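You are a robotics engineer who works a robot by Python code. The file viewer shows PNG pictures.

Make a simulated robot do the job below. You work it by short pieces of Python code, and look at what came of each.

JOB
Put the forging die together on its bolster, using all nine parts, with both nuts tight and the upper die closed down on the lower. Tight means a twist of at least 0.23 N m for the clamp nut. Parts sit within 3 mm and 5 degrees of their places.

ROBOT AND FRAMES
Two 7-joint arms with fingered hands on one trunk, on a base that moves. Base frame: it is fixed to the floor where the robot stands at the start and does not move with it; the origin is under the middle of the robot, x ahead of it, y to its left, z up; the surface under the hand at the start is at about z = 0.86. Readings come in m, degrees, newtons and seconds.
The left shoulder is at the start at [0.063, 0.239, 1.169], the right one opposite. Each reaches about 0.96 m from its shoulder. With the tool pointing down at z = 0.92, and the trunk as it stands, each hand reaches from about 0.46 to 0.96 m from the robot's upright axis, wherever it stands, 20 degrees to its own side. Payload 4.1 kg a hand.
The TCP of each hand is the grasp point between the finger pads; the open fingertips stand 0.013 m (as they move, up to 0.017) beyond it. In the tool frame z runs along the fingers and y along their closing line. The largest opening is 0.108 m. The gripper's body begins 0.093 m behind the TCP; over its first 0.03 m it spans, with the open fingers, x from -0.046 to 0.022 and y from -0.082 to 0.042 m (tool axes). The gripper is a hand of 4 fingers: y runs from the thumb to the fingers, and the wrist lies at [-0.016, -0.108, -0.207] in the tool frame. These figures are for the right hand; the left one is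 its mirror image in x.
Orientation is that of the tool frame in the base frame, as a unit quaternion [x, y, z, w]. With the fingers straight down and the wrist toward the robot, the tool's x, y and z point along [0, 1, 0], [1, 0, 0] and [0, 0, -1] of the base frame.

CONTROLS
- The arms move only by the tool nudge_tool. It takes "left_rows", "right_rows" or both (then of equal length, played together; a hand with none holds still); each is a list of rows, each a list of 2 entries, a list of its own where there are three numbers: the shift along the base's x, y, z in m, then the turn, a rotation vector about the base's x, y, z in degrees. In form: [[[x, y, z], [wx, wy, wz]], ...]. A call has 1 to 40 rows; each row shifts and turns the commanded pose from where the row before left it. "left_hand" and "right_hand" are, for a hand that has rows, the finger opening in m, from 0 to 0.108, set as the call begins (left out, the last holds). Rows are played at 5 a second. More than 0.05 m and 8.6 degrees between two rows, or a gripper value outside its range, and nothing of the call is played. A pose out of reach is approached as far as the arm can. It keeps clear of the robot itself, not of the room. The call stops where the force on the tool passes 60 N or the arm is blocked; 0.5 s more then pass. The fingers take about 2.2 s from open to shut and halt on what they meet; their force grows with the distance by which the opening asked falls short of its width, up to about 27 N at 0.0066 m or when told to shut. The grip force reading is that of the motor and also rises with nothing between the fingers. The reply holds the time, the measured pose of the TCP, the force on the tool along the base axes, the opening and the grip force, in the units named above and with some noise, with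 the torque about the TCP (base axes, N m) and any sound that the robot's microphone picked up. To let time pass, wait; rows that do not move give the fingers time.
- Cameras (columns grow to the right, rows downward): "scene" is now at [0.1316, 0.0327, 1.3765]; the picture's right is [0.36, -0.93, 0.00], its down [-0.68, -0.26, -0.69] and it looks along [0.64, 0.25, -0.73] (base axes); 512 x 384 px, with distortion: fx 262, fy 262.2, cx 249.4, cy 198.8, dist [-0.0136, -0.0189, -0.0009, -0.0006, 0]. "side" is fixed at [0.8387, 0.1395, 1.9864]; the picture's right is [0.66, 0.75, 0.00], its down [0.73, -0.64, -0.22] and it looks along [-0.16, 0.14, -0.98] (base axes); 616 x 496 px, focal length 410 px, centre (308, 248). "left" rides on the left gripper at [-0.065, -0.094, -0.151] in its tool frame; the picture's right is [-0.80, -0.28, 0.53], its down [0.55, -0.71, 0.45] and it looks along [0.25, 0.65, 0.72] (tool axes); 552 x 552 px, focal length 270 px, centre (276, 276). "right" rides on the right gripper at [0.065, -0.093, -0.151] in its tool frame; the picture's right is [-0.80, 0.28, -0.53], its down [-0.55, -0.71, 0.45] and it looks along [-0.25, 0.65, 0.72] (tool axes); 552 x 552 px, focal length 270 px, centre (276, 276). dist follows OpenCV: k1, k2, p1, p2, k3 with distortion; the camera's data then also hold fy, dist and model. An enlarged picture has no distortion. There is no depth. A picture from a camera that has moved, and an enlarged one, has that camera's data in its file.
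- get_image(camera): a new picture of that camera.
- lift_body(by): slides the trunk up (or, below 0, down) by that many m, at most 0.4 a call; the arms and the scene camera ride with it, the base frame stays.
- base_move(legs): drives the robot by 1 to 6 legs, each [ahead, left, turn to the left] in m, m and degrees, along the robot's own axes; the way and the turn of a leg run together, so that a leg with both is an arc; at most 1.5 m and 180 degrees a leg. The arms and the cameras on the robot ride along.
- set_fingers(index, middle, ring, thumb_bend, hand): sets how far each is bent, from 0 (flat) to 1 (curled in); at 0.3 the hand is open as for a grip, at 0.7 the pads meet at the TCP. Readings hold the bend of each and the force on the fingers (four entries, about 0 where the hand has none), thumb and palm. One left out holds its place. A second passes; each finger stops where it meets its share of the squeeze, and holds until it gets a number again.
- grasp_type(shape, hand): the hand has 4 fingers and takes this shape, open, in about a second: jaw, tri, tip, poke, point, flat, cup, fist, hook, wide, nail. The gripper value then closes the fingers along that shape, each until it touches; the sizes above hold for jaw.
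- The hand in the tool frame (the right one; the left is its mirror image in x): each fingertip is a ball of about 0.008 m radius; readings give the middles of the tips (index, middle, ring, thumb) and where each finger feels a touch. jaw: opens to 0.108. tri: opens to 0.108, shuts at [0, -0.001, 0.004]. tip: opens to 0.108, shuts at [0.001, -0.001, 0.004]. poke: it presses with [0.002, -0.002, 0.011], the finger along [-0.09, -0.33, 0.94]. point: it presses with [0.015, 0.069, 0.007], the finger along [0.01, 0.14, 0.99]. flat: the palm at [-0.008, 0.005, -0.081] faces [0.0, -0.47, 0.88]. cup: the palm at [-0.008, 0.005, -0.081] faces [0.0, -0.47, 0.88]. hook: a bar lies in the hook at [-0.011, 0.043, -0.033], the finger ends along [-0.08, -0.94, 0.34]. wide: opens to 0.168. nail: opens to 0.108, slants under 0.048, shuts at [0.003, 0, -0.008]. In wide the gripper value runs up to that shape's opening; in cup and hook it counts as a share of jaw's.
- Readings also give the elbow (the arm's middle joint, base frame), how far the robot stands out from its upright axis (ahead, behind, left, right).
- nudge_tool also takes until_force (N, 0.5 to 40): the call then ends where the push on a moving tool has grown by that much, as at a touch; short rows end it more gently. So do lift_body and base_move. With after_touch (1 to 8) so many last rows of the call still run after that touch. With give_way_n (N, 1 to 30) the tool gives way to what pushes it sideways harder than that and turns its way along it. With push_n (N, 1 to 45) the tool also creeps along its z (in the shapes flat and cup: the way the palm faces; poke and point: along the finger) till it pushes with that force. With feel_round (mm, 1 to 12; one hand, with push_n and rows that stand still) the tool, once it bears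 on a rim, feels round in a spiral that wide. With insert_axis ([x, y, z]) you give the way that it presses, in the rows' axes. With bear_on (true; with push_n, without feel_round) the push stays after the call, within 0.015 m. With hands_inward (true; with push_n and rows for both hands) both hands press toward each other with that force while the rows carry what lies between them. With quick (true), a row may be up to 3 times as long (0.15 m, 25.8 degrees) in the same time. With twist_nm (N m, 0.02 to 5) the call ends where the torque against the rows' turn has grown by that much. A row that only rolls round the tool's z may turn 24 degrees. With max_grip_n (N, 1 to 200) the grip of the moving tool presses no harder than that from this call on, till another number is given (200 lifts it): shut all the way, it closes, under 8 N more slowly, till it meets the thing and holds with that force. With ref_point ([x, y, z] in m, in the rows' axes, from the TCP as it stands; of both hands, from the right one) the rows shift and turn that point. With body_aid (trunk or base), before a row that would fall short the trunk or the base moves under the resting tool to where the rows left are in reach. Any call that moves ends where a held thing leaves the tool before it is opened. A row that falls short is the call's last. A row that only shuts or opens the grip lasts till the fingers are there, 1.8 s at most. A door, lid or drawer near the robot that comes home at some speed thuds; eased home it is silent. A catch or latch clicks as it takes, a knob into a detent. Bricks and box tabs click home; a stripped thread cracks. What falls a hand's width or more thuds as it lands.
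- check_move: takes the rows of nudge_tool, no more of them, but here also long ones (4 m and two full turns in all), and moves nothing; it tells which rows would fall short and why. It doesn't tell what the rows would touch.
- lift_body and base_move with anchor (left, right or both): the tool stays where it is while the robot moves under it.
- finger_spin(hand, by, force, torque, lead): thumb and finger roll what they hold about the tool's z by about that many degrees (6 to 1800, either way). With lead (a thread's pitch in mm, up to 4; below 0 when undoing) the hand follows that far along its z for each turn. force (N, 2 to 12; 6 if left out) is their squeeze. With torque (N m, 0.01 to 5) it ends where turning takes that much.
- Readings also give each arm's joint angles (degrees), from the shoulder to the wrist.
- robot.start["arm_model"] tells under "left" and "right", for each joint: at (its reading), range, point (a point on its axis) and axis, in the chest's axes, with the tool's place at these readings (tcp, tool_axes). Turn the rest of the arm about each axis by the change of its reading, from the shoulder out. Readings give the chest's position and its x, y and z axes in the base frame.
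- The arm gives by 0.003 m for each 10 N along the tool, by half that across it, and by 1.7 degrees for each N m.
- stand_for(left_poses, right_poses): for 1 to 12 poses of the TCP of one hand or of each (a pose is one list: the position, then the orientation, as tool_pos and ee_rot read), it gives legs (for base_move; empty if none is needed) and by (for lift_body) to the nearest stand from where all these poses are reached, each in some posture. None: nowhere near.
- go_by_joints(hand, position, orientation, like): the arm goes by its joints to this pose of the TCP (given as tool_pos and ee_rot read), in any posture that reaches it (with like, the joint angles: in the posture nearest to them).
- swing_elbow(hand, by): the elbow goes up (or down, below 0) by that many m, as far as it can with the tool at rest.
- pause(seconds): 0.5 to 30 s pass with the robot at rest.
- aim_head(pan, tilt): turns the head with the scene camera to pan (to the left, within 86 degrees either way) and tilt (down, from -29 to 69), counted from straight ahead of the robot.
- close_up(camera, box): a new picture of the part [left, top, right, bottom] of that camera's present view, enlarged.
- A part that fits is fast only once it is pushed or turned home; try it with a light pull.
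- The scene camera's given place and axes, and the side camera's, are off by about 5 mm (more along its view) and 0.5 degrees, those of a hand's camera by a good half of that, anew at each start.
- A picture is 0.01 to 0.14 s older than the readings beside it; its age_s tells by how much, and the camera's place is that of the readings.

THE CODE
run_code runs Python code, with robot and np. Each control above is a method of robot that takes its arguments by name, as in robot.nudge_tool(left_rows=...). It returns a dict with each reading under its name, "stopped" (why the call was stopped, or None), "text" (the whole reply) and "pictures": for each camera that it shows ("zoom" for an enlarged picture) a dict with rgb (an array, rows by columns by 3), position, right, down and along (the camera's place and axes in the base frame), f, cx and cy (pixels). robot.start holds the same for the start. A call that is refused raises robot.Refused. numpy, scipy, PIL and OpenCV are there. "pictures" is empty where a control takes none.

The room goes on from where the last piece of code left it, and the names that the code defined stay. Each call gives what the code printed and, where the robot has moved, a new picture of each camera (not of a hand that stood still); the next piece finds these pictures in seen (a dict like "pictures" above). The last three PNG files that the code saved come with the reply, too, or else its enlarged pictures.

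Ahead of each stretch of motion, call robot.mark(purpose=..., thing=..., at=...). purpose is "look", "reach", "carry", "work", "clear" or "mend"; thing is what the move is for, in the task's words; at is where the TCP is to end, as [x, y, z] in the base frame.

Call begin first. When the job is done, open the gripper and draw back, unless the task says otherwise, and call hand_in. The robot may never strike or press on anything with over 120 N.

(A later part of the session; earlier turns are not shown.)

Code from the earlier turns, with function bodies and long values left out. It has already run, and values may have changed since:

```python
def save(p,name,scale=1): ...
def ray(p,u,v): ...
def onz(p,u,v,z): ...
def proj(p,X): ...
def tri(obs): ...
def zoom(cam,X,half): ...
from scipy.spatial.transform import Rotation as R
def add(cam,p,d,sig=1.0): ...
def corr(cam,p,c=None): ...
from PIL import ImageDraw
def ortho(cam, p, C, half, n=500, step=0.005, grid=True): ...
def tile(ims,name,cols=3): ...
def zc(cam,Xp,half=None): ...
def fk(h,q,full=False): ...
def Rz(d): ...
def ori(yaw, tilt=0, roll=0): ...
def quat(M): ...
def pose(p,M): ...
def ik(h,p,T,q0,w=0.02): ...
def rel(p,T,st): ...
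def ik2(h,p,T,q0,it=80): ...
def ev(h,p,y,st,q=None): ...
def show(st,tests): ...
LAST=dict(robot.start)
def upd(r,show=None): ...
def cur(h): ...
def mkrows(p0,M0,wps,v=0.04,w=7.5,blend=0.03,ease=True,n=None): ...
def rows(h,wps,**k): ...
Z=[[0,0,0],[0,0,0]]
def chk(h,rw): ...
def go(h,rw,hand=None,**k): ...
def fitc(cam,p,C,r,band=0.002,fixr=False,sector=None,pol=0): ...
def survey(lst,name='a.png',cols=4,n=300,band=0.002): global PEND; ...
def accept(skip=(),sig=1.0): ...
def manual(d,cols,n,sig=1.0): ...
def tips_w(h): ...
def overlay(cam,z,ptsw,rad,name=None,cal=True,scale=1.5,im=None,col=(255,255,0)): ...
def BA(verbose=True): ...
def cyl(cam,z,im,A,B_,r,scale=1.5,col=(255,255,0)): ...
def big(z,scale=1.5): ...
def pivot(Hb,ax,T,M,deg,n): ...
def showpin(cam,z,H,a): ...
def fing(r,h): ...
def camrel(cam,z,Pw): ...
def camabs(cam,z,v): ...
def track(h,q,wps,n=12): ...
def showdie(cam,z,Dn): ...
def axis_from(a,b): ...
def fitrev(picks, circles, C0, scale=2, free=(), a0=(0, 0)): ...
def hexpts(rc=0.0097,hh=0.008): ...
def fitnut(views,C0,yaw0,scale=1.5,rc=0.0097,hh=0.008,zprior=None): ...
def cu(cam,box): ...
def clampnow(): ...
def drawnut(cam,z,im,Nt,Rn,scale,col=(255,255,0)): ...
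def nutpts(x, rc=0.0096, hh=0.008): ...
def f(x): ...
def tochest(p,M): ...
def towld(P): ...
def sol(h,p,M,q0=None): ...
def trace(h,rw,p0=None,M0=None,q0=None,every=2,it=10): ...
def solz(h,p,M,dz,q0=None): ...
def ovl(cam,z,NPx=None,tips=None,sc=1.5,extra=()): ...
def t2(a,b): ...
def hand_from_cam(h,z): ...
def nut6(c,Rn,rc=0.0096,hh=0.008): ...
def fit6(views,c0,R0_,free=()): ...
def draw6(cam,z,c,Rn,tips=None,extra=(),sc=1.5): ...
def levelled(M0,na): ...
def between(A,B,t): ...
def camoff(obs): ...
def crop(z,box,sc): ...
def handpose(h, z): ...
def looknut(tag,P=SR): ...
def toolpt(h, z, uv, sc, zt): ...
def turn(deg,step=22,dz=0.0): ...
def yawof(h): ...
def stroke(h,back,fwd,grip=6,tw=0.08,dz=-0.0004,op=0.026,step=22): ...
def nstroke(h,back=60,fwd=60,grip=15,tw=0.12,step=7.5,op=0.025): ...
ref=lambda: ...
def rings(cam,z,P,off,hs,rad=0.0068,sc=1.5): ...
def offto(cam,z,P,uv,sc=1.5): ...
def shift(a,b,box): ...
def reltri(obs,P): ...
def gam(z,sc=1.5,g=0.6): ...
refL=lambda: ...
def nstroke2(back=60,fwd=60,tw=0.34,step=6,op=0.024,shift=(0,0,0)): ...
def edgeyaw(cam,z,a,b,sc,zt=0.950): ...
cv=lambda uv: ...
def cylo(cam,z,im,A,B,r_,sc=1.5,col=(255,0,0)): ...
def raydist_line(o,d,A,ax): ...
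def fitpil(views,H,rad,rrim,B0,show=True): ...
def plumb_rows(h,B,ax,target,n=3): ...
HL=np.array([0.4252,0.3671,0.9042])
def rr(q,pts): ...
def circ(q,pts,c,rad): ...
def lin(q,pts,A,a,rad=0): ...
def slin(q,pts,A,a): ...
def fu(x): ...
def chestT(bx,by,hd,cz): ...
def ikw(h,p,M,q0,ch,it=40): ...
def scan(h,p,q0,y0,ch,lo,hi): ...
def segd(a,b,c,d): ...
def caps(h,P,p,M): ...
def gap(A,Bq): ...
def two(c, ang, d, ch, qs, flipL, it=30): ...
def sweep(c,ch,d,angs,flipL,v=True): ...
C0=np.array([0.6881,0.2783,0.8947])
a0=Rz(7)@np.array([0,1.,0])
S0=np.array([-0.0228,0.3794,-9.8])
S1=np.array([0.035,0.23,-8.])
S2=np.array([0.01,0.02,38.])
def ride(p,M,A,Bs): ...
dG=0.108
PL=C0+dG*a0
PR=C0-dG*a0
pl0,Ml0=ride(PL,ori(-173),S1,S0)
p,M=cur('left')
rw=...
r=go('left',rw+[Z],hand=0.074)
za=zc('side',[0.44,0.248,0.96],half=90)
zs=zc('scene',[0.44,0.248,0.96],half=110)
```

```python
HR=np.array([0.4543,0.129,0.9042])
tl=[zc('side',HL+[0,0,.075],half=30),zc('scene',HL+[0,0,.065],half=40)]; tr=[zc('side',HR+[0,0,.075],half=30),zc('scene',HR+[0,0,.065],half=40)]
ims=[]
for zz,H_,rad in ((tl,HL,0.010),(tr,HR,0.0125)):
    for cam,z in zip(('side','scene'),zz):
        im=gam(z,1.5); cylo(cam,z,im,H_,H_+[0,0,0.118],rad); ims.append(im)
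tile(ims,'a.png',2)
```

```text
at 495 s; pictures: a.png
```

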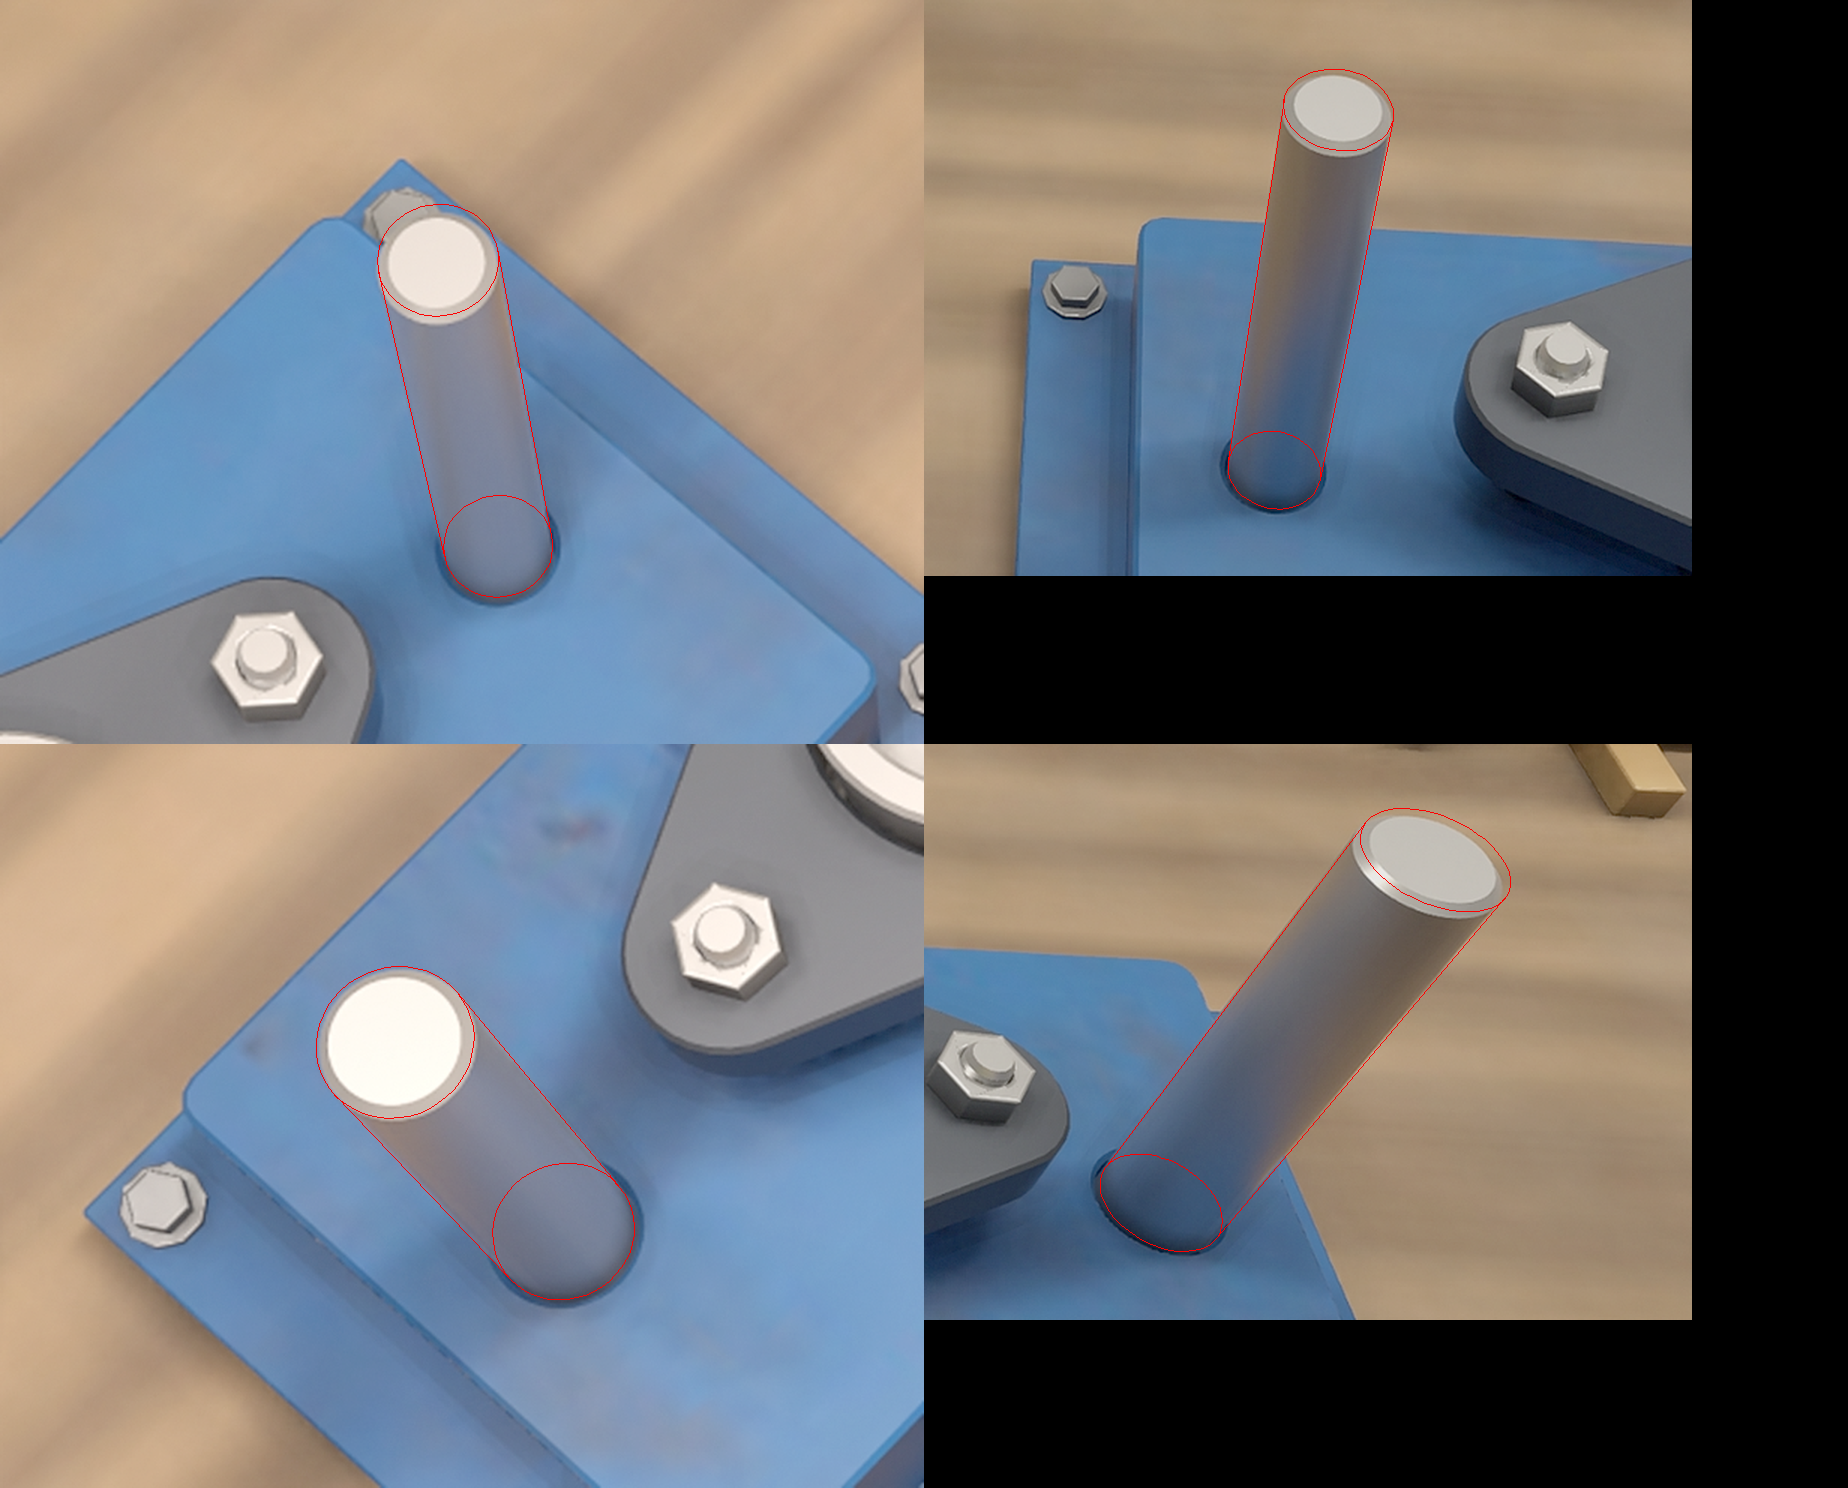

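```python
def leg(A,Bs):
    # arc leg from stand A to stand Bs (way and turn run together)
    th=np.radians(Bs[2]-A[2]); d=(Rz(-A[2])@np.r_[Bs[:2]-A[:2],0])[:2]
    if abs(th)<1e-6: return [float(d[0]),float(d[1]),0.]
    Vm=np.array([[np.sin(th),np.cos(th)-1],[1-np.cos(th),np.sin(th)]])/th; v=np.linalg.solve(Vm,d)
    return [float(v[0]),float(v[1]),float(np.degrees(th))]
robot.mark(purpose='reach',thing='upper die',at=PL.tolist())
lg=leg(np.array(LAST['robot x, y, heading']),S1); print(lg)
r=upd(robot.base_move(legs=[lg]),'left'); print(r['robot x, y, heading'],r['right_tool_pos'],r['chest position'],r['stands out'])
```

```text
[0.08022111087486633, -0.1386646459024856, 1.8000000000000005]
t 496.9 stop None left pos [0.6762, 0.3857, 0.9598] yaw -173.2 z [-0.004  0.004 -1.   ] F [-0.5, 0.5, -0.4] M [-0.06, -0.02, -0.02] open 0.0736 grip 0.1 q [82.3, 51.9, -73.4, 79.6, 126.6, -107.2, -116.1]
[0.0338, 0.2271, -8.0] [0.5312, -0.1634, 0.9974] [0.0373, 0.2246, 1.1661] [0.785, 0.289, 0.502, 0.659]
at 497 s; pictures: scene, right, left, side
```

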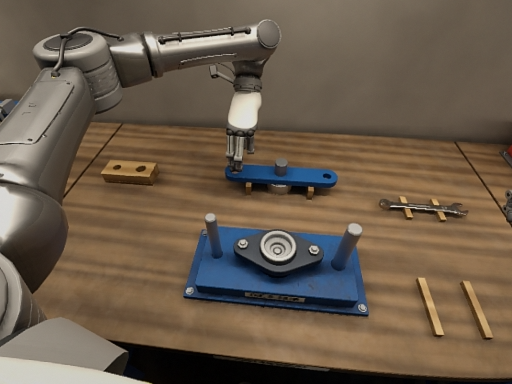

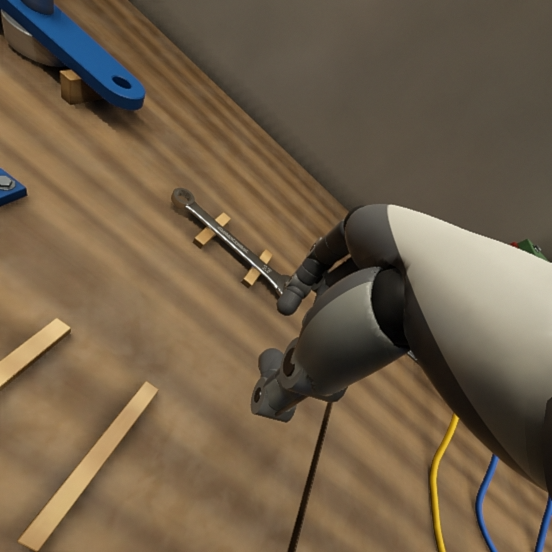

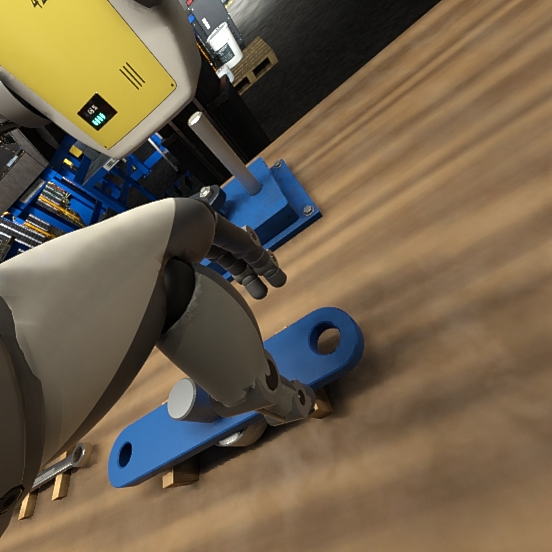

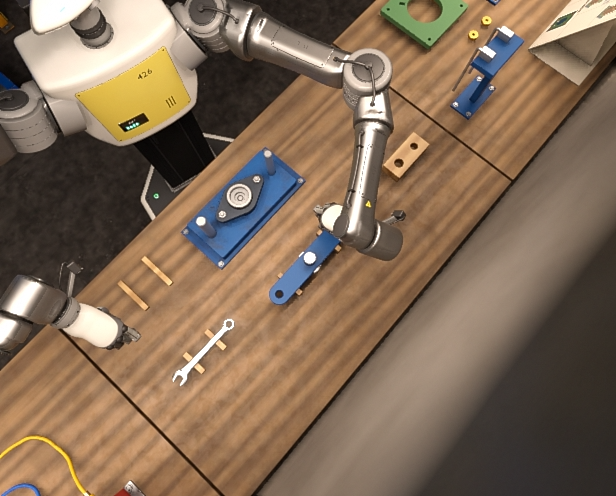

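```python
PR[2]=0.99
robot.mark(purpose='reach',thing='upper die',at=PR.tolist())
r=upd(robot.grasp_type(shape='tri',hand='right'),'right')
try:
    r=upd(robot.go_by_joints(hand='right',position=PR.tolist(),orientation=R.from_matrix(ori(7)).as_quat().tolist(),like=[82,35,-78,105,50,-74,78]),'right')
    print(r['text'][:400])
except robot.Refused as e: print('refused',e)
```

```text
t 497.8 stop None right pos [0.5314, -0.1633, 0.9972] yaw 15.3 z [ 0.003  0.    -1.   ] F [-0.1, 0.2, 0.1] M [-0.01, -0.03, 0.0] open 0.1018 grip 0.1 q [103.2, 93.6, -110.5, 114.4, -87.9, 35.4, -161.6]
t 503.0 stop None right pos [0.7008, 0.1716, 0.9907] yaw 7.0 z [ 0.003 -0.003 -1.   ] F [0.2, -0.4, -0.4] M [0.03, -0.03, 0.01] open 0.1053 grip 0.0 q [82.6, 35.6, -74.4, 107.0, 51.3, -77.5, 77.3]
t: 503.0
left_tool_pos: [0.6752, 0.3869, 0.9597]
left_ee_rot: [0.748, -0.664, -0.002, 0.001]
left_wrist_force: [0.1, 0.1, 0.3]
left_moment: [-0.01, 0.01, -0.02]
left_opening: 0.0736
left_grasp_force: 0.2
left_shape: tri
left_bend: [0.43, 0.43, 0.95, 0.43]
left_finger forces: [0.1, 0.0, 0.0, 0.0, 0.1, 0.0]
left_fingertips: [[-0.0096, 0.0438, 0.0041], [0.0081, 0.0447, 0.0041], [0.0267, -0.0082, -0.0
at 503 s; pictures: scene, right, side
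```

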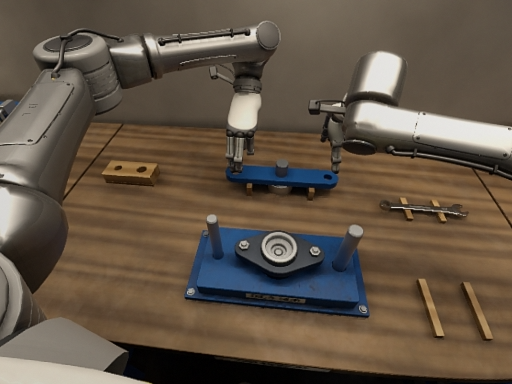

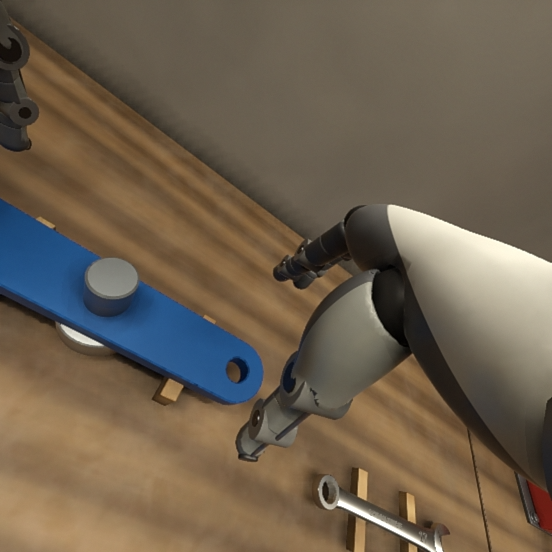

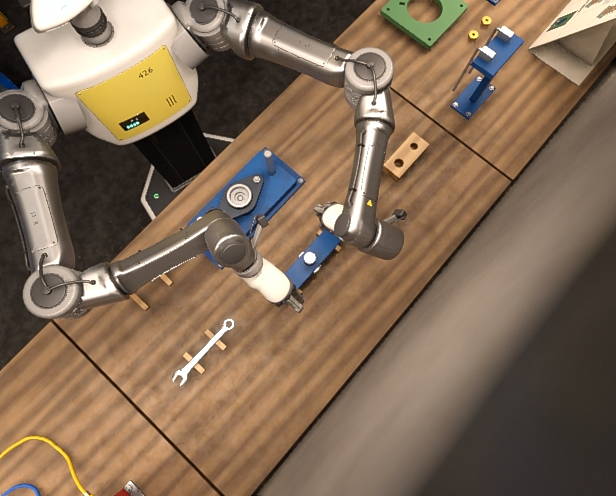

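```python
S1=np.array(LAST['robot x, y, heading'])
def poses2rows(p0,M0,ps):
    out=[]
    for p_,M_ in ps:
        out.append([(np.array(p_)-p0).tolist(),np.degrees(R.from_matrix(M_@M0.T).as_rotvec()).tolist()]); p0,M0=np.array(p_),M_
    return out
def hp(h,c,an):
    s=1 if h=='left' else -1
    return np.array(c)+s*dG*(Rz(an)@np.array([0,1.,0])),ori(an+(180 if h=='left' else 0))
def test(S2_,bow,up_=0.145,N=14):
    c2,_=ride([0.6881,0.2783,0.912+up_],np.eye(3),S1,S2_); an2=7+S2_[2]-S1[2]; E=np.array([0.4397,0.248,1.05])
    path=[]
    for t in np.linspace(0,1,N+1)[1:]:
        path.append((c2+(E-c2)*t+bow*np.sin(np.pi*t)*(Rz(S2_[2])@np.array([1.,0,0])),an2+(187-an2)*t))
    path+=[(E-[0,0,0.035],187),(E-[0,0,0.07],187)]
    rws={}
    for h in ('left','right'):
        ps=[hp(h,[0.6881,0.2783,0.892],7),hp(h,[0.6881,0.2783,0.912],7)]
        for c,an in path:
            p_,M_=ride(*hp(h,c,an),S2_,S1); ps.append((p_-[0,0,up_],M_))
        rws[h+'_rows']=poses2rows(*cur(h),ps)
    r=robot.check_move(**rws); print(S2_,bow,r['text']); return r
r=test(S2,0.05); print({k:v for k,v in r.items() if k not in('text','pictures')})
r=test(S2,0.0)
r=test(np.array([0.0,0.08,28.]),0.05)
r=test(np.array([-0.02,0.14,15.]),0.05)
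```

```text
[ 0.01  0.02 38.  ] 0.05 every row is in reach
left fingertips at the last pose, as now bent (base frame): [[0.457, -0.043, 0.83], [0.468, -0.029, 0.83], [0.439, 0.018, 0.894], [0.396, 0.024, 0.831]]
right fingertips at the last pose, as now bent (base frame): [[0.515, 0.189, 0.829], [0.523, 0.205, 0.83], [0.587, 0.177, 0.894], [0.617, 0.127, 0.832]]
{'stopped': None, 'every row is in reach': '', 'left fingertips at the last pose, as now bent (base frame)': [[0.457, -0.043, 0.83], [0.468, -0.029, 0.83], [0.439, 0.018, 0.894], [0.396, 0.024, 0.831]], 'right fingertips at the last pose, as now bent (base frame)': [[0.515, 0.189, 0.829], [0.523, 0.205, 0.83], [0.587, 0.177, 0.894], [0.617, 0.127, 0.832]]}
[ 0.01  0.02 38.  ] 0.0 every row is in reach
left fingertips at the last pose, as now bent (base frame): [[0.457, -0.043, 0.83], [0.468, -0.029, 0.83], [0.439, 0.018, 0.894], [0.396, 0.024, 0.831]]
right fingertips at the last pose, as now bent (base frame): [[0.515, 0.189, 0.829], [0.523, 0.205, 0.83], [0.587, 0.177, 0.894], [0.617, 0.127, 0.832]]
[ 0.    0.08 28.  ] 0.05 every row is in reach
left fingertips at the last pose, as now bent (base frame): [[0.47, -0.02, 0.83], [0.479, -0.004, 0.83], [0.442, 0.037, 0.894], [0.399, 0.035, 0.831]]
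right fingertips at the last pose, as now bent (base frame): [[0.487, 0.218, 0.829], [0.492, 0.236, 0.83], [0.56, 0.219, 0.894], [0.598, 0.175, 0.832]]
[-0.02  0.14 15.  ] 0.05 every row is in reach
left fingertips at the last pose, as now bent (base frame): [[0.509, 0.022, 0.83], [0.514, 0.039, 0.83], [0.469, 0.071, 0.894], [0.427, 0.06, 0.831]]
right fingertips at the last pose, as now bent (base frame): [[0.472, 0.257, 0.829], [0.473, 0.276, 0.83], [0.543, 0.275, 0.894], [0.59, 0.24, 0.832]]
at 503 s; pictures: scene, side
```

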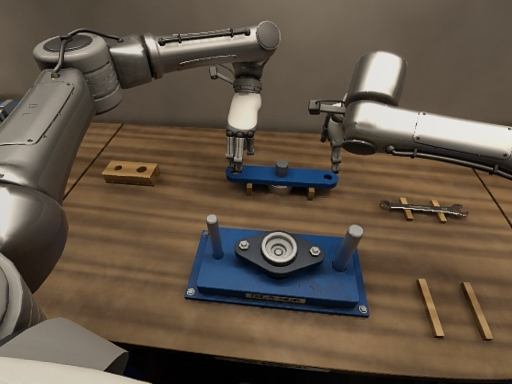

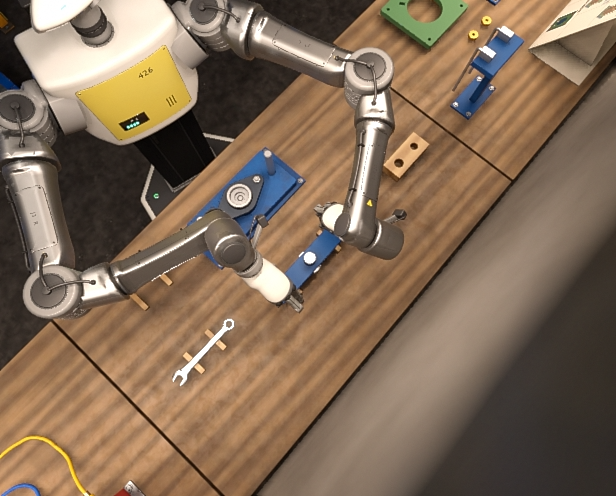

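```python
r=test(np.array([-0.13,0.14,-5.]),0.0)
def diepts(c,Md):
    # c: middle of the plate's underside; Md columns: n, a, up
    t=np.linspace(0,np.pi,25); o1=np.c_[0.0271*np.cos(t),0.12+0.0271*np.sin(t)]; ol=np.vstack([o1,-o1,o1[:1]])
    tt=np.linspace(0,2*np.pi,50); ci=lambda a_,r_,z: np.c_[r_*np.cos(tt),a_+r_*np.sin(tt),0*tt+z]
    L_=[np.c_[ol,np.full(len(ol),0.0171)],np.c_[ol,np.full(len(ol),0.001)],ci(0.12,0.0142,0.0181),ci(-0.12,0.0117,0.0181),ci(0,0.0159,0.0529),ci(0,0.0328,-0.0294),ci(0,0.0328,-0.0015)]
    return [np.array(c)+x@Md.T for x in L_]
def dieo(cam,z,c,Md,sc=1.5,im=None,col=(255,0,0)):
    im=im or gam(z,sc); d=ImageDraw.Draw(im); q=corr(cam,z)
    for x in diepts(c,Md):
        ok=((x-q['position'])@q['along'])>0.03
        if ok.all(): d.line([tuple(a) for a in proj(q,x)*sc-.5],fill=col)
    return im
za=zc('left',C0+0.09*a0+[0,0,.02],half=100); zr=zc('right',C0-0.08*a0+[0,0,.02],half=100)
tile([dieo('left',za,C0,Rz(7)),dieo('right',zr,C0,Rz(7))],'a.png')
```

```text
[-0.13  0.14 -5.  ] 0.0 right hand would fall short: row 10, 11, 12, 13, 14, 15, 16, 17, 18 (row 10: the arm is stretched; short by 0.02 m and 9.0 degrees; no clear posture reaches the last pose from here; it does with the base 0.2 m ahead and 0.0 to the left; it does with the tool turned by [2.0, -30.0, 0.0] degrees about the base axes; with body_aid the robot looks for a place from which the rows are in reach)
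left fingertips at the last pose, as now bent (base frame): [[0.661, 0.191, 0.83], [0.659, 0.209, 0.83], [0.606, 0.223, 0.894], [0.571, 0.199, 0.831]]
right fingertips at the last pose, as now bent (base frame): [[0.545, 0.4, 0.829], [0.54, 0.417, 0.83], [0.606, 0.44, 0.894], [0.662, 0.424, 0.832]]
at 503 s; pictures: scene, side, a.png
```

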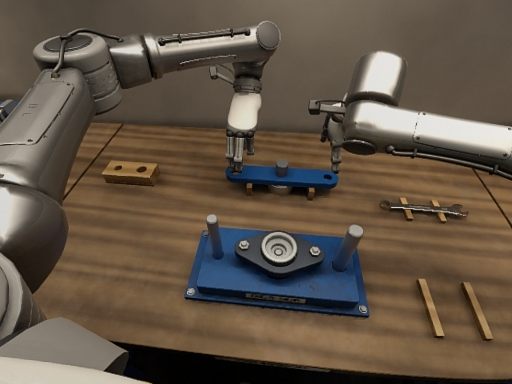

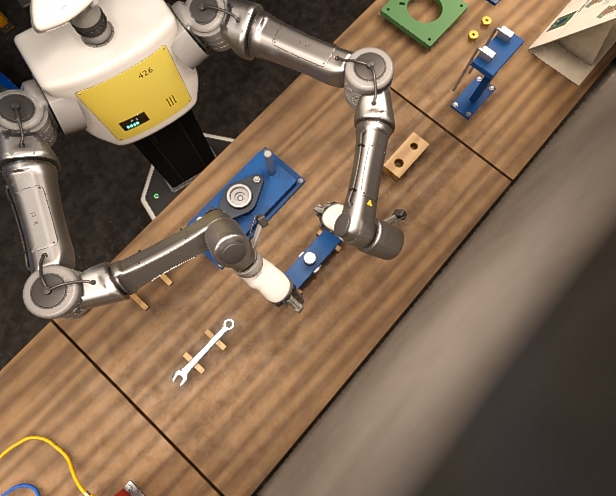

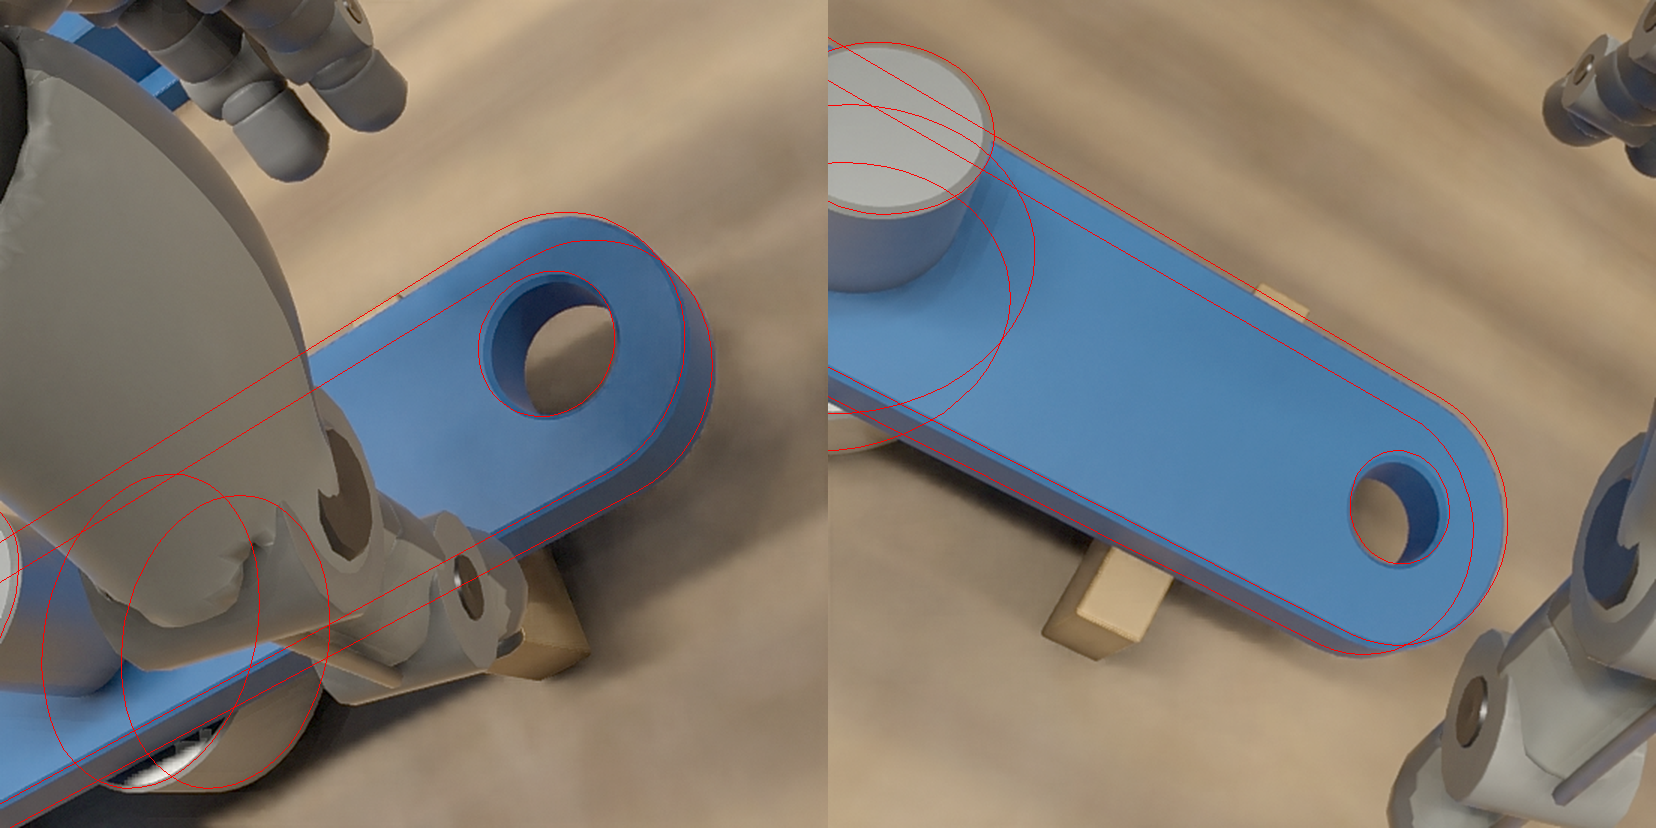

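```python
dG=0.112
gl,Ml=hp('left',[0.6883,0.2783,0.890],7); gr,Mr=hp('right',[0.6875,0.2783,0.890],7)
robot.mark(purpose='reach',thing='upper die',at=gr.tolist())
rl=rows('left',[(gl+[0,0,0.035],Ml),(gl,Ml)],n=8,v=0.015); rr_=rows('right',[(gr+[0,0,0.05],Mr),(gr,Mr)],n=8,v=0.015)
r=robot.nudge_tool(left_rows=rl+[Z],right_rows=rr_+[Z],right_hand=0.074); upd(r,'left'); upd(r,'right'); fing(r,'left'); fing(r,'right')
za=zc('left',gl+[0,0,.01],half=120); zr=zc('right',gr+[0,0,.01],half=120)
tile([dieo('left',za,C0,Rz(7)),dieo('right',zr,C0,Rz(7))],'a.png')
zs=zc('scene',C0+[0,0,.02],half=75); gam(zs,3).save('b.png')
```

```text
t 505.7 stop None left pos [0.6742, 0.3888, 0.8881] yaw -173.2 z [-0.004  0.001 -1.   ] F [0.4, 0.6, -0.9] M [-0.01, 0.01, 0.02] open 0.0736 grip 0.0 q [78.2, 50.0, -76.0, 79.1, 123.0, -102.4, -119.1]
t 505.7 stop None right pos [0.7024, 0.1659, 0.8885] yaw 6.9 z [-0.003  0.005 -1.   ] F [0.6, 0.1, 0.0] M [-0.04, -0.03, 0.0] open 0.0748 grip 0.0 q [75.2, 33.5, -79.5, 104.1, 42.2, -72.0, 79.2]
{'finger forces': [0.0, 0.0, 0.0, 0.1, 0.0, 0.1], 'fingertips': [[-0.0096, 0.0438, 0.0041], [0.0081, 0.0447, 0.0041], [0.0267, -0.0082, -0.06], [0.0049, -0.0453, 0.0031]]}
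{'finger forces': [0.0, 0.0, 0.0, 0.1, 0.1, 0.0], 'fingertips': [[0.009, 0.0433, 0.0036], [-0.0099, 0.0447, 0.0039], [-0.0267, -0.0074, -0.0586], [-0.0051, -0.0446, 0.0031]]}
at 506 s; pictures: scene, right, left, side, a.png, b.png
```

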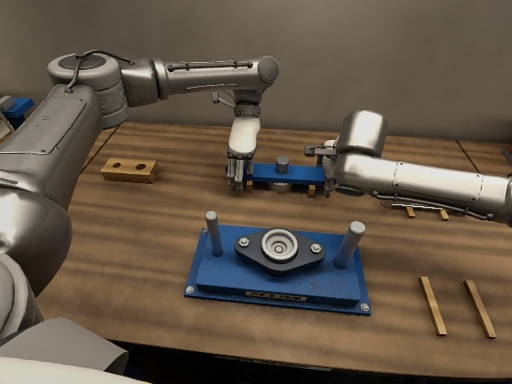

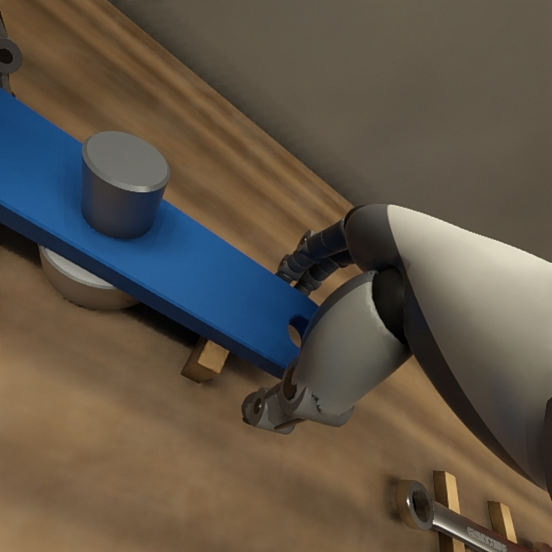

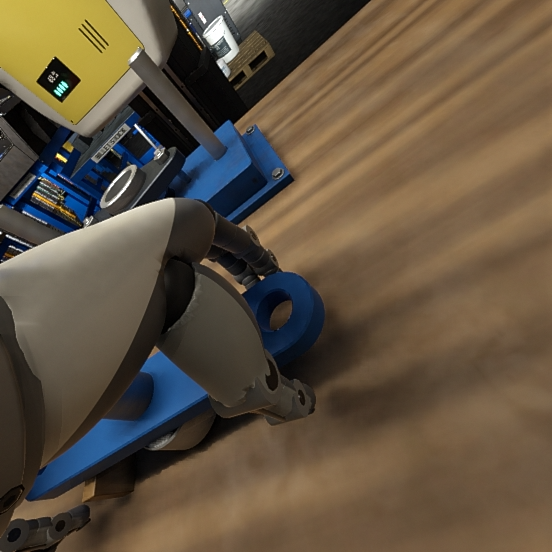

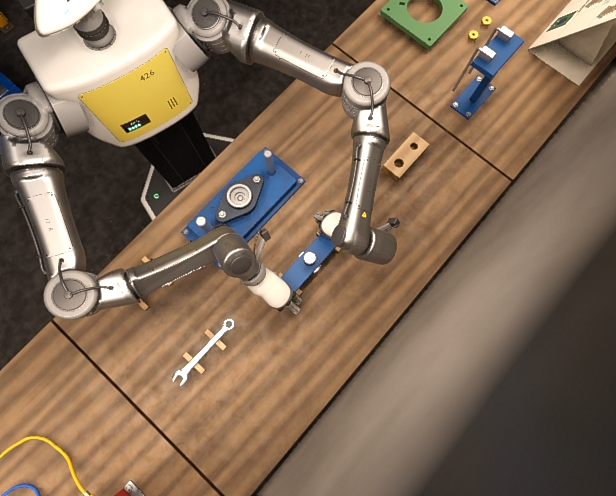

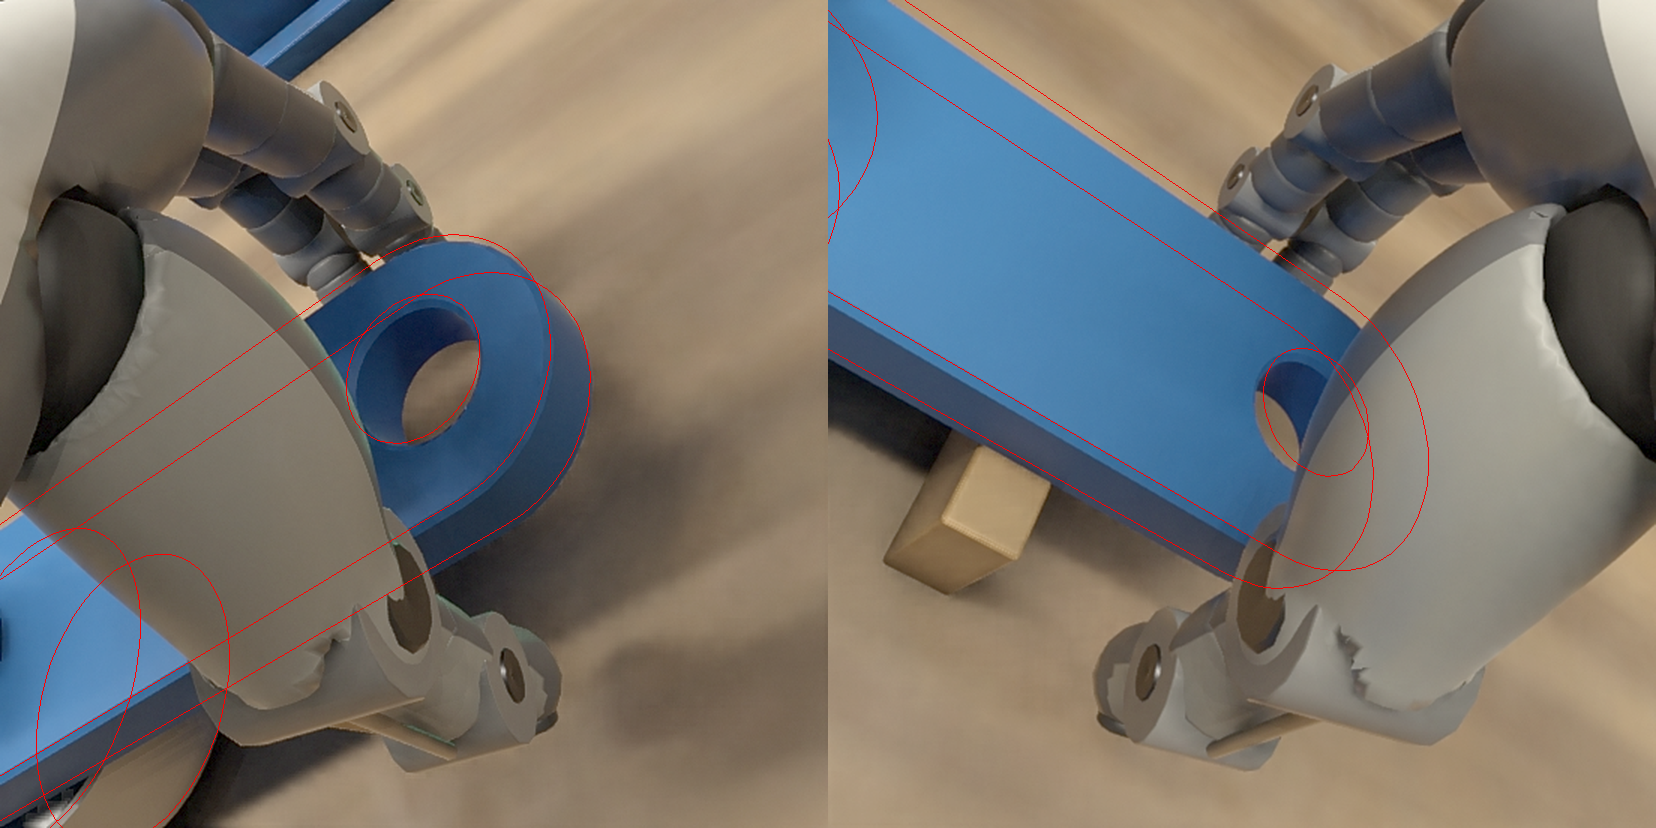

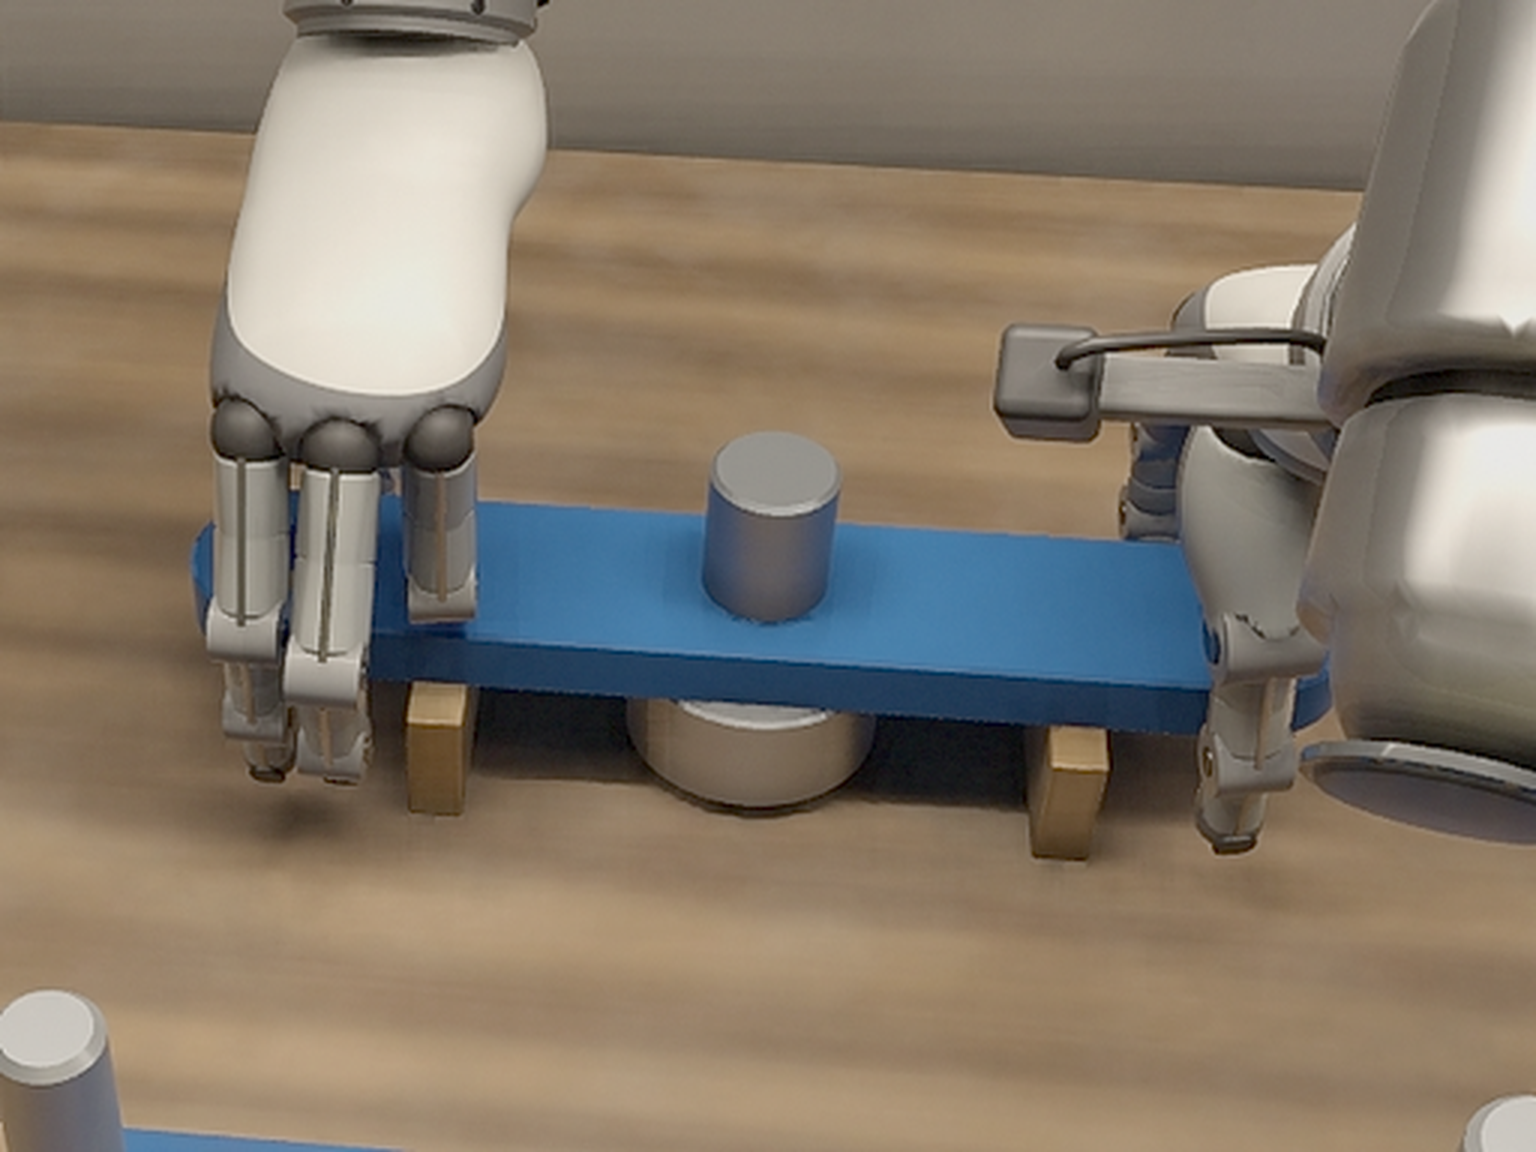

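```python
def go2(rl,rr_,**k):
    r=robot.nudge_tool(left_rows=rl,right_rows=rr_,**k); upd(r,'left'); upd(r,'right'); fing(r,'left'); fing(r,'right')
    if 'sound' in r['text'].lower(): print([l for l in r['text'].split('\n') if 'sound' in l.lower()])
    return r
r=go2([Z]*3,[Z]*3,left_hand=0.0,right_hand=0.0,max_grip_n=20)
za=zc('left',gl+[0,0,.01],half=120); zr=zc('right',gr+[0,0,.01],half=120)
tile([dieo('left',za,C0,Rz(7)),dieo('right',zr,C0,Rz(7))],'a.png')
zs=zc('scene',C0+[0,0,.02],half=75); dieo('scene',zs,C0,Rz(7),3).save('b.png')
```

```text
t 508.0 stop None left pos [0.6753, 0.388, 0.8858] yaw -173.1 z [-0.004  0.001 -1.   ] F [0.2, 0.5, -2.8] M [0.03, -0.16, -0.03] open 0.035 grip 19.6 q [78.0, 50.1, -76.0, 79.4, 122.8, -102.0, -119.0]
t 508.0 stop None right pos [0.7025, 0.1658, 0.8852] yaw 7.0 z [-0.01   0.004 -1.   ] F [-0.9, -1.9, -1.8] M [0.01, 0.12, 0.01] open 0.0361 grip 20.0 q [75.0, 33.5, -79.6, 104.2, 42.2, -72.0, 79.3]
{'mean force': [0.0, -0.02, -0.2], 'finger forces': [12.3, 8.4, 0.2, 0.0, 19.1, 0.0], 'fingertips': [[-0.0084, 0.0247, 0.0041], [0.0092, 0.0189, 0.0033], [0.0269, -0.007, -0.0656], [0.0016, -0.0251, 0.0014]], 'touch': [[-0.0094, 0.0286, -0.0106], [0.0082, 0.028, -0.009], None, [0.0007, -0.0254, -0.01]]}
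{'mean force': [-0.5, -0.29, -0.14], 'finger forces': [11.3, 6.9, 0.0, 0.1, 16.8, 0.0], 'fingertips': [[0.0097, 0.0251, 0.0037], [-0.0102, 0.0176, 0.0019], [-0.0268, -0.0067, -0.0644], [-0.0008, -0.0264, 0.0016]], 'touch': [[0.0103, 0.029, -0.0111], [-0.0088, 0.0265, -0.0092], None, [-0.0006, -0.0248, -0.0105]]}
at 508 s; pictures: scene, right, left, side, a.png, b.png
```

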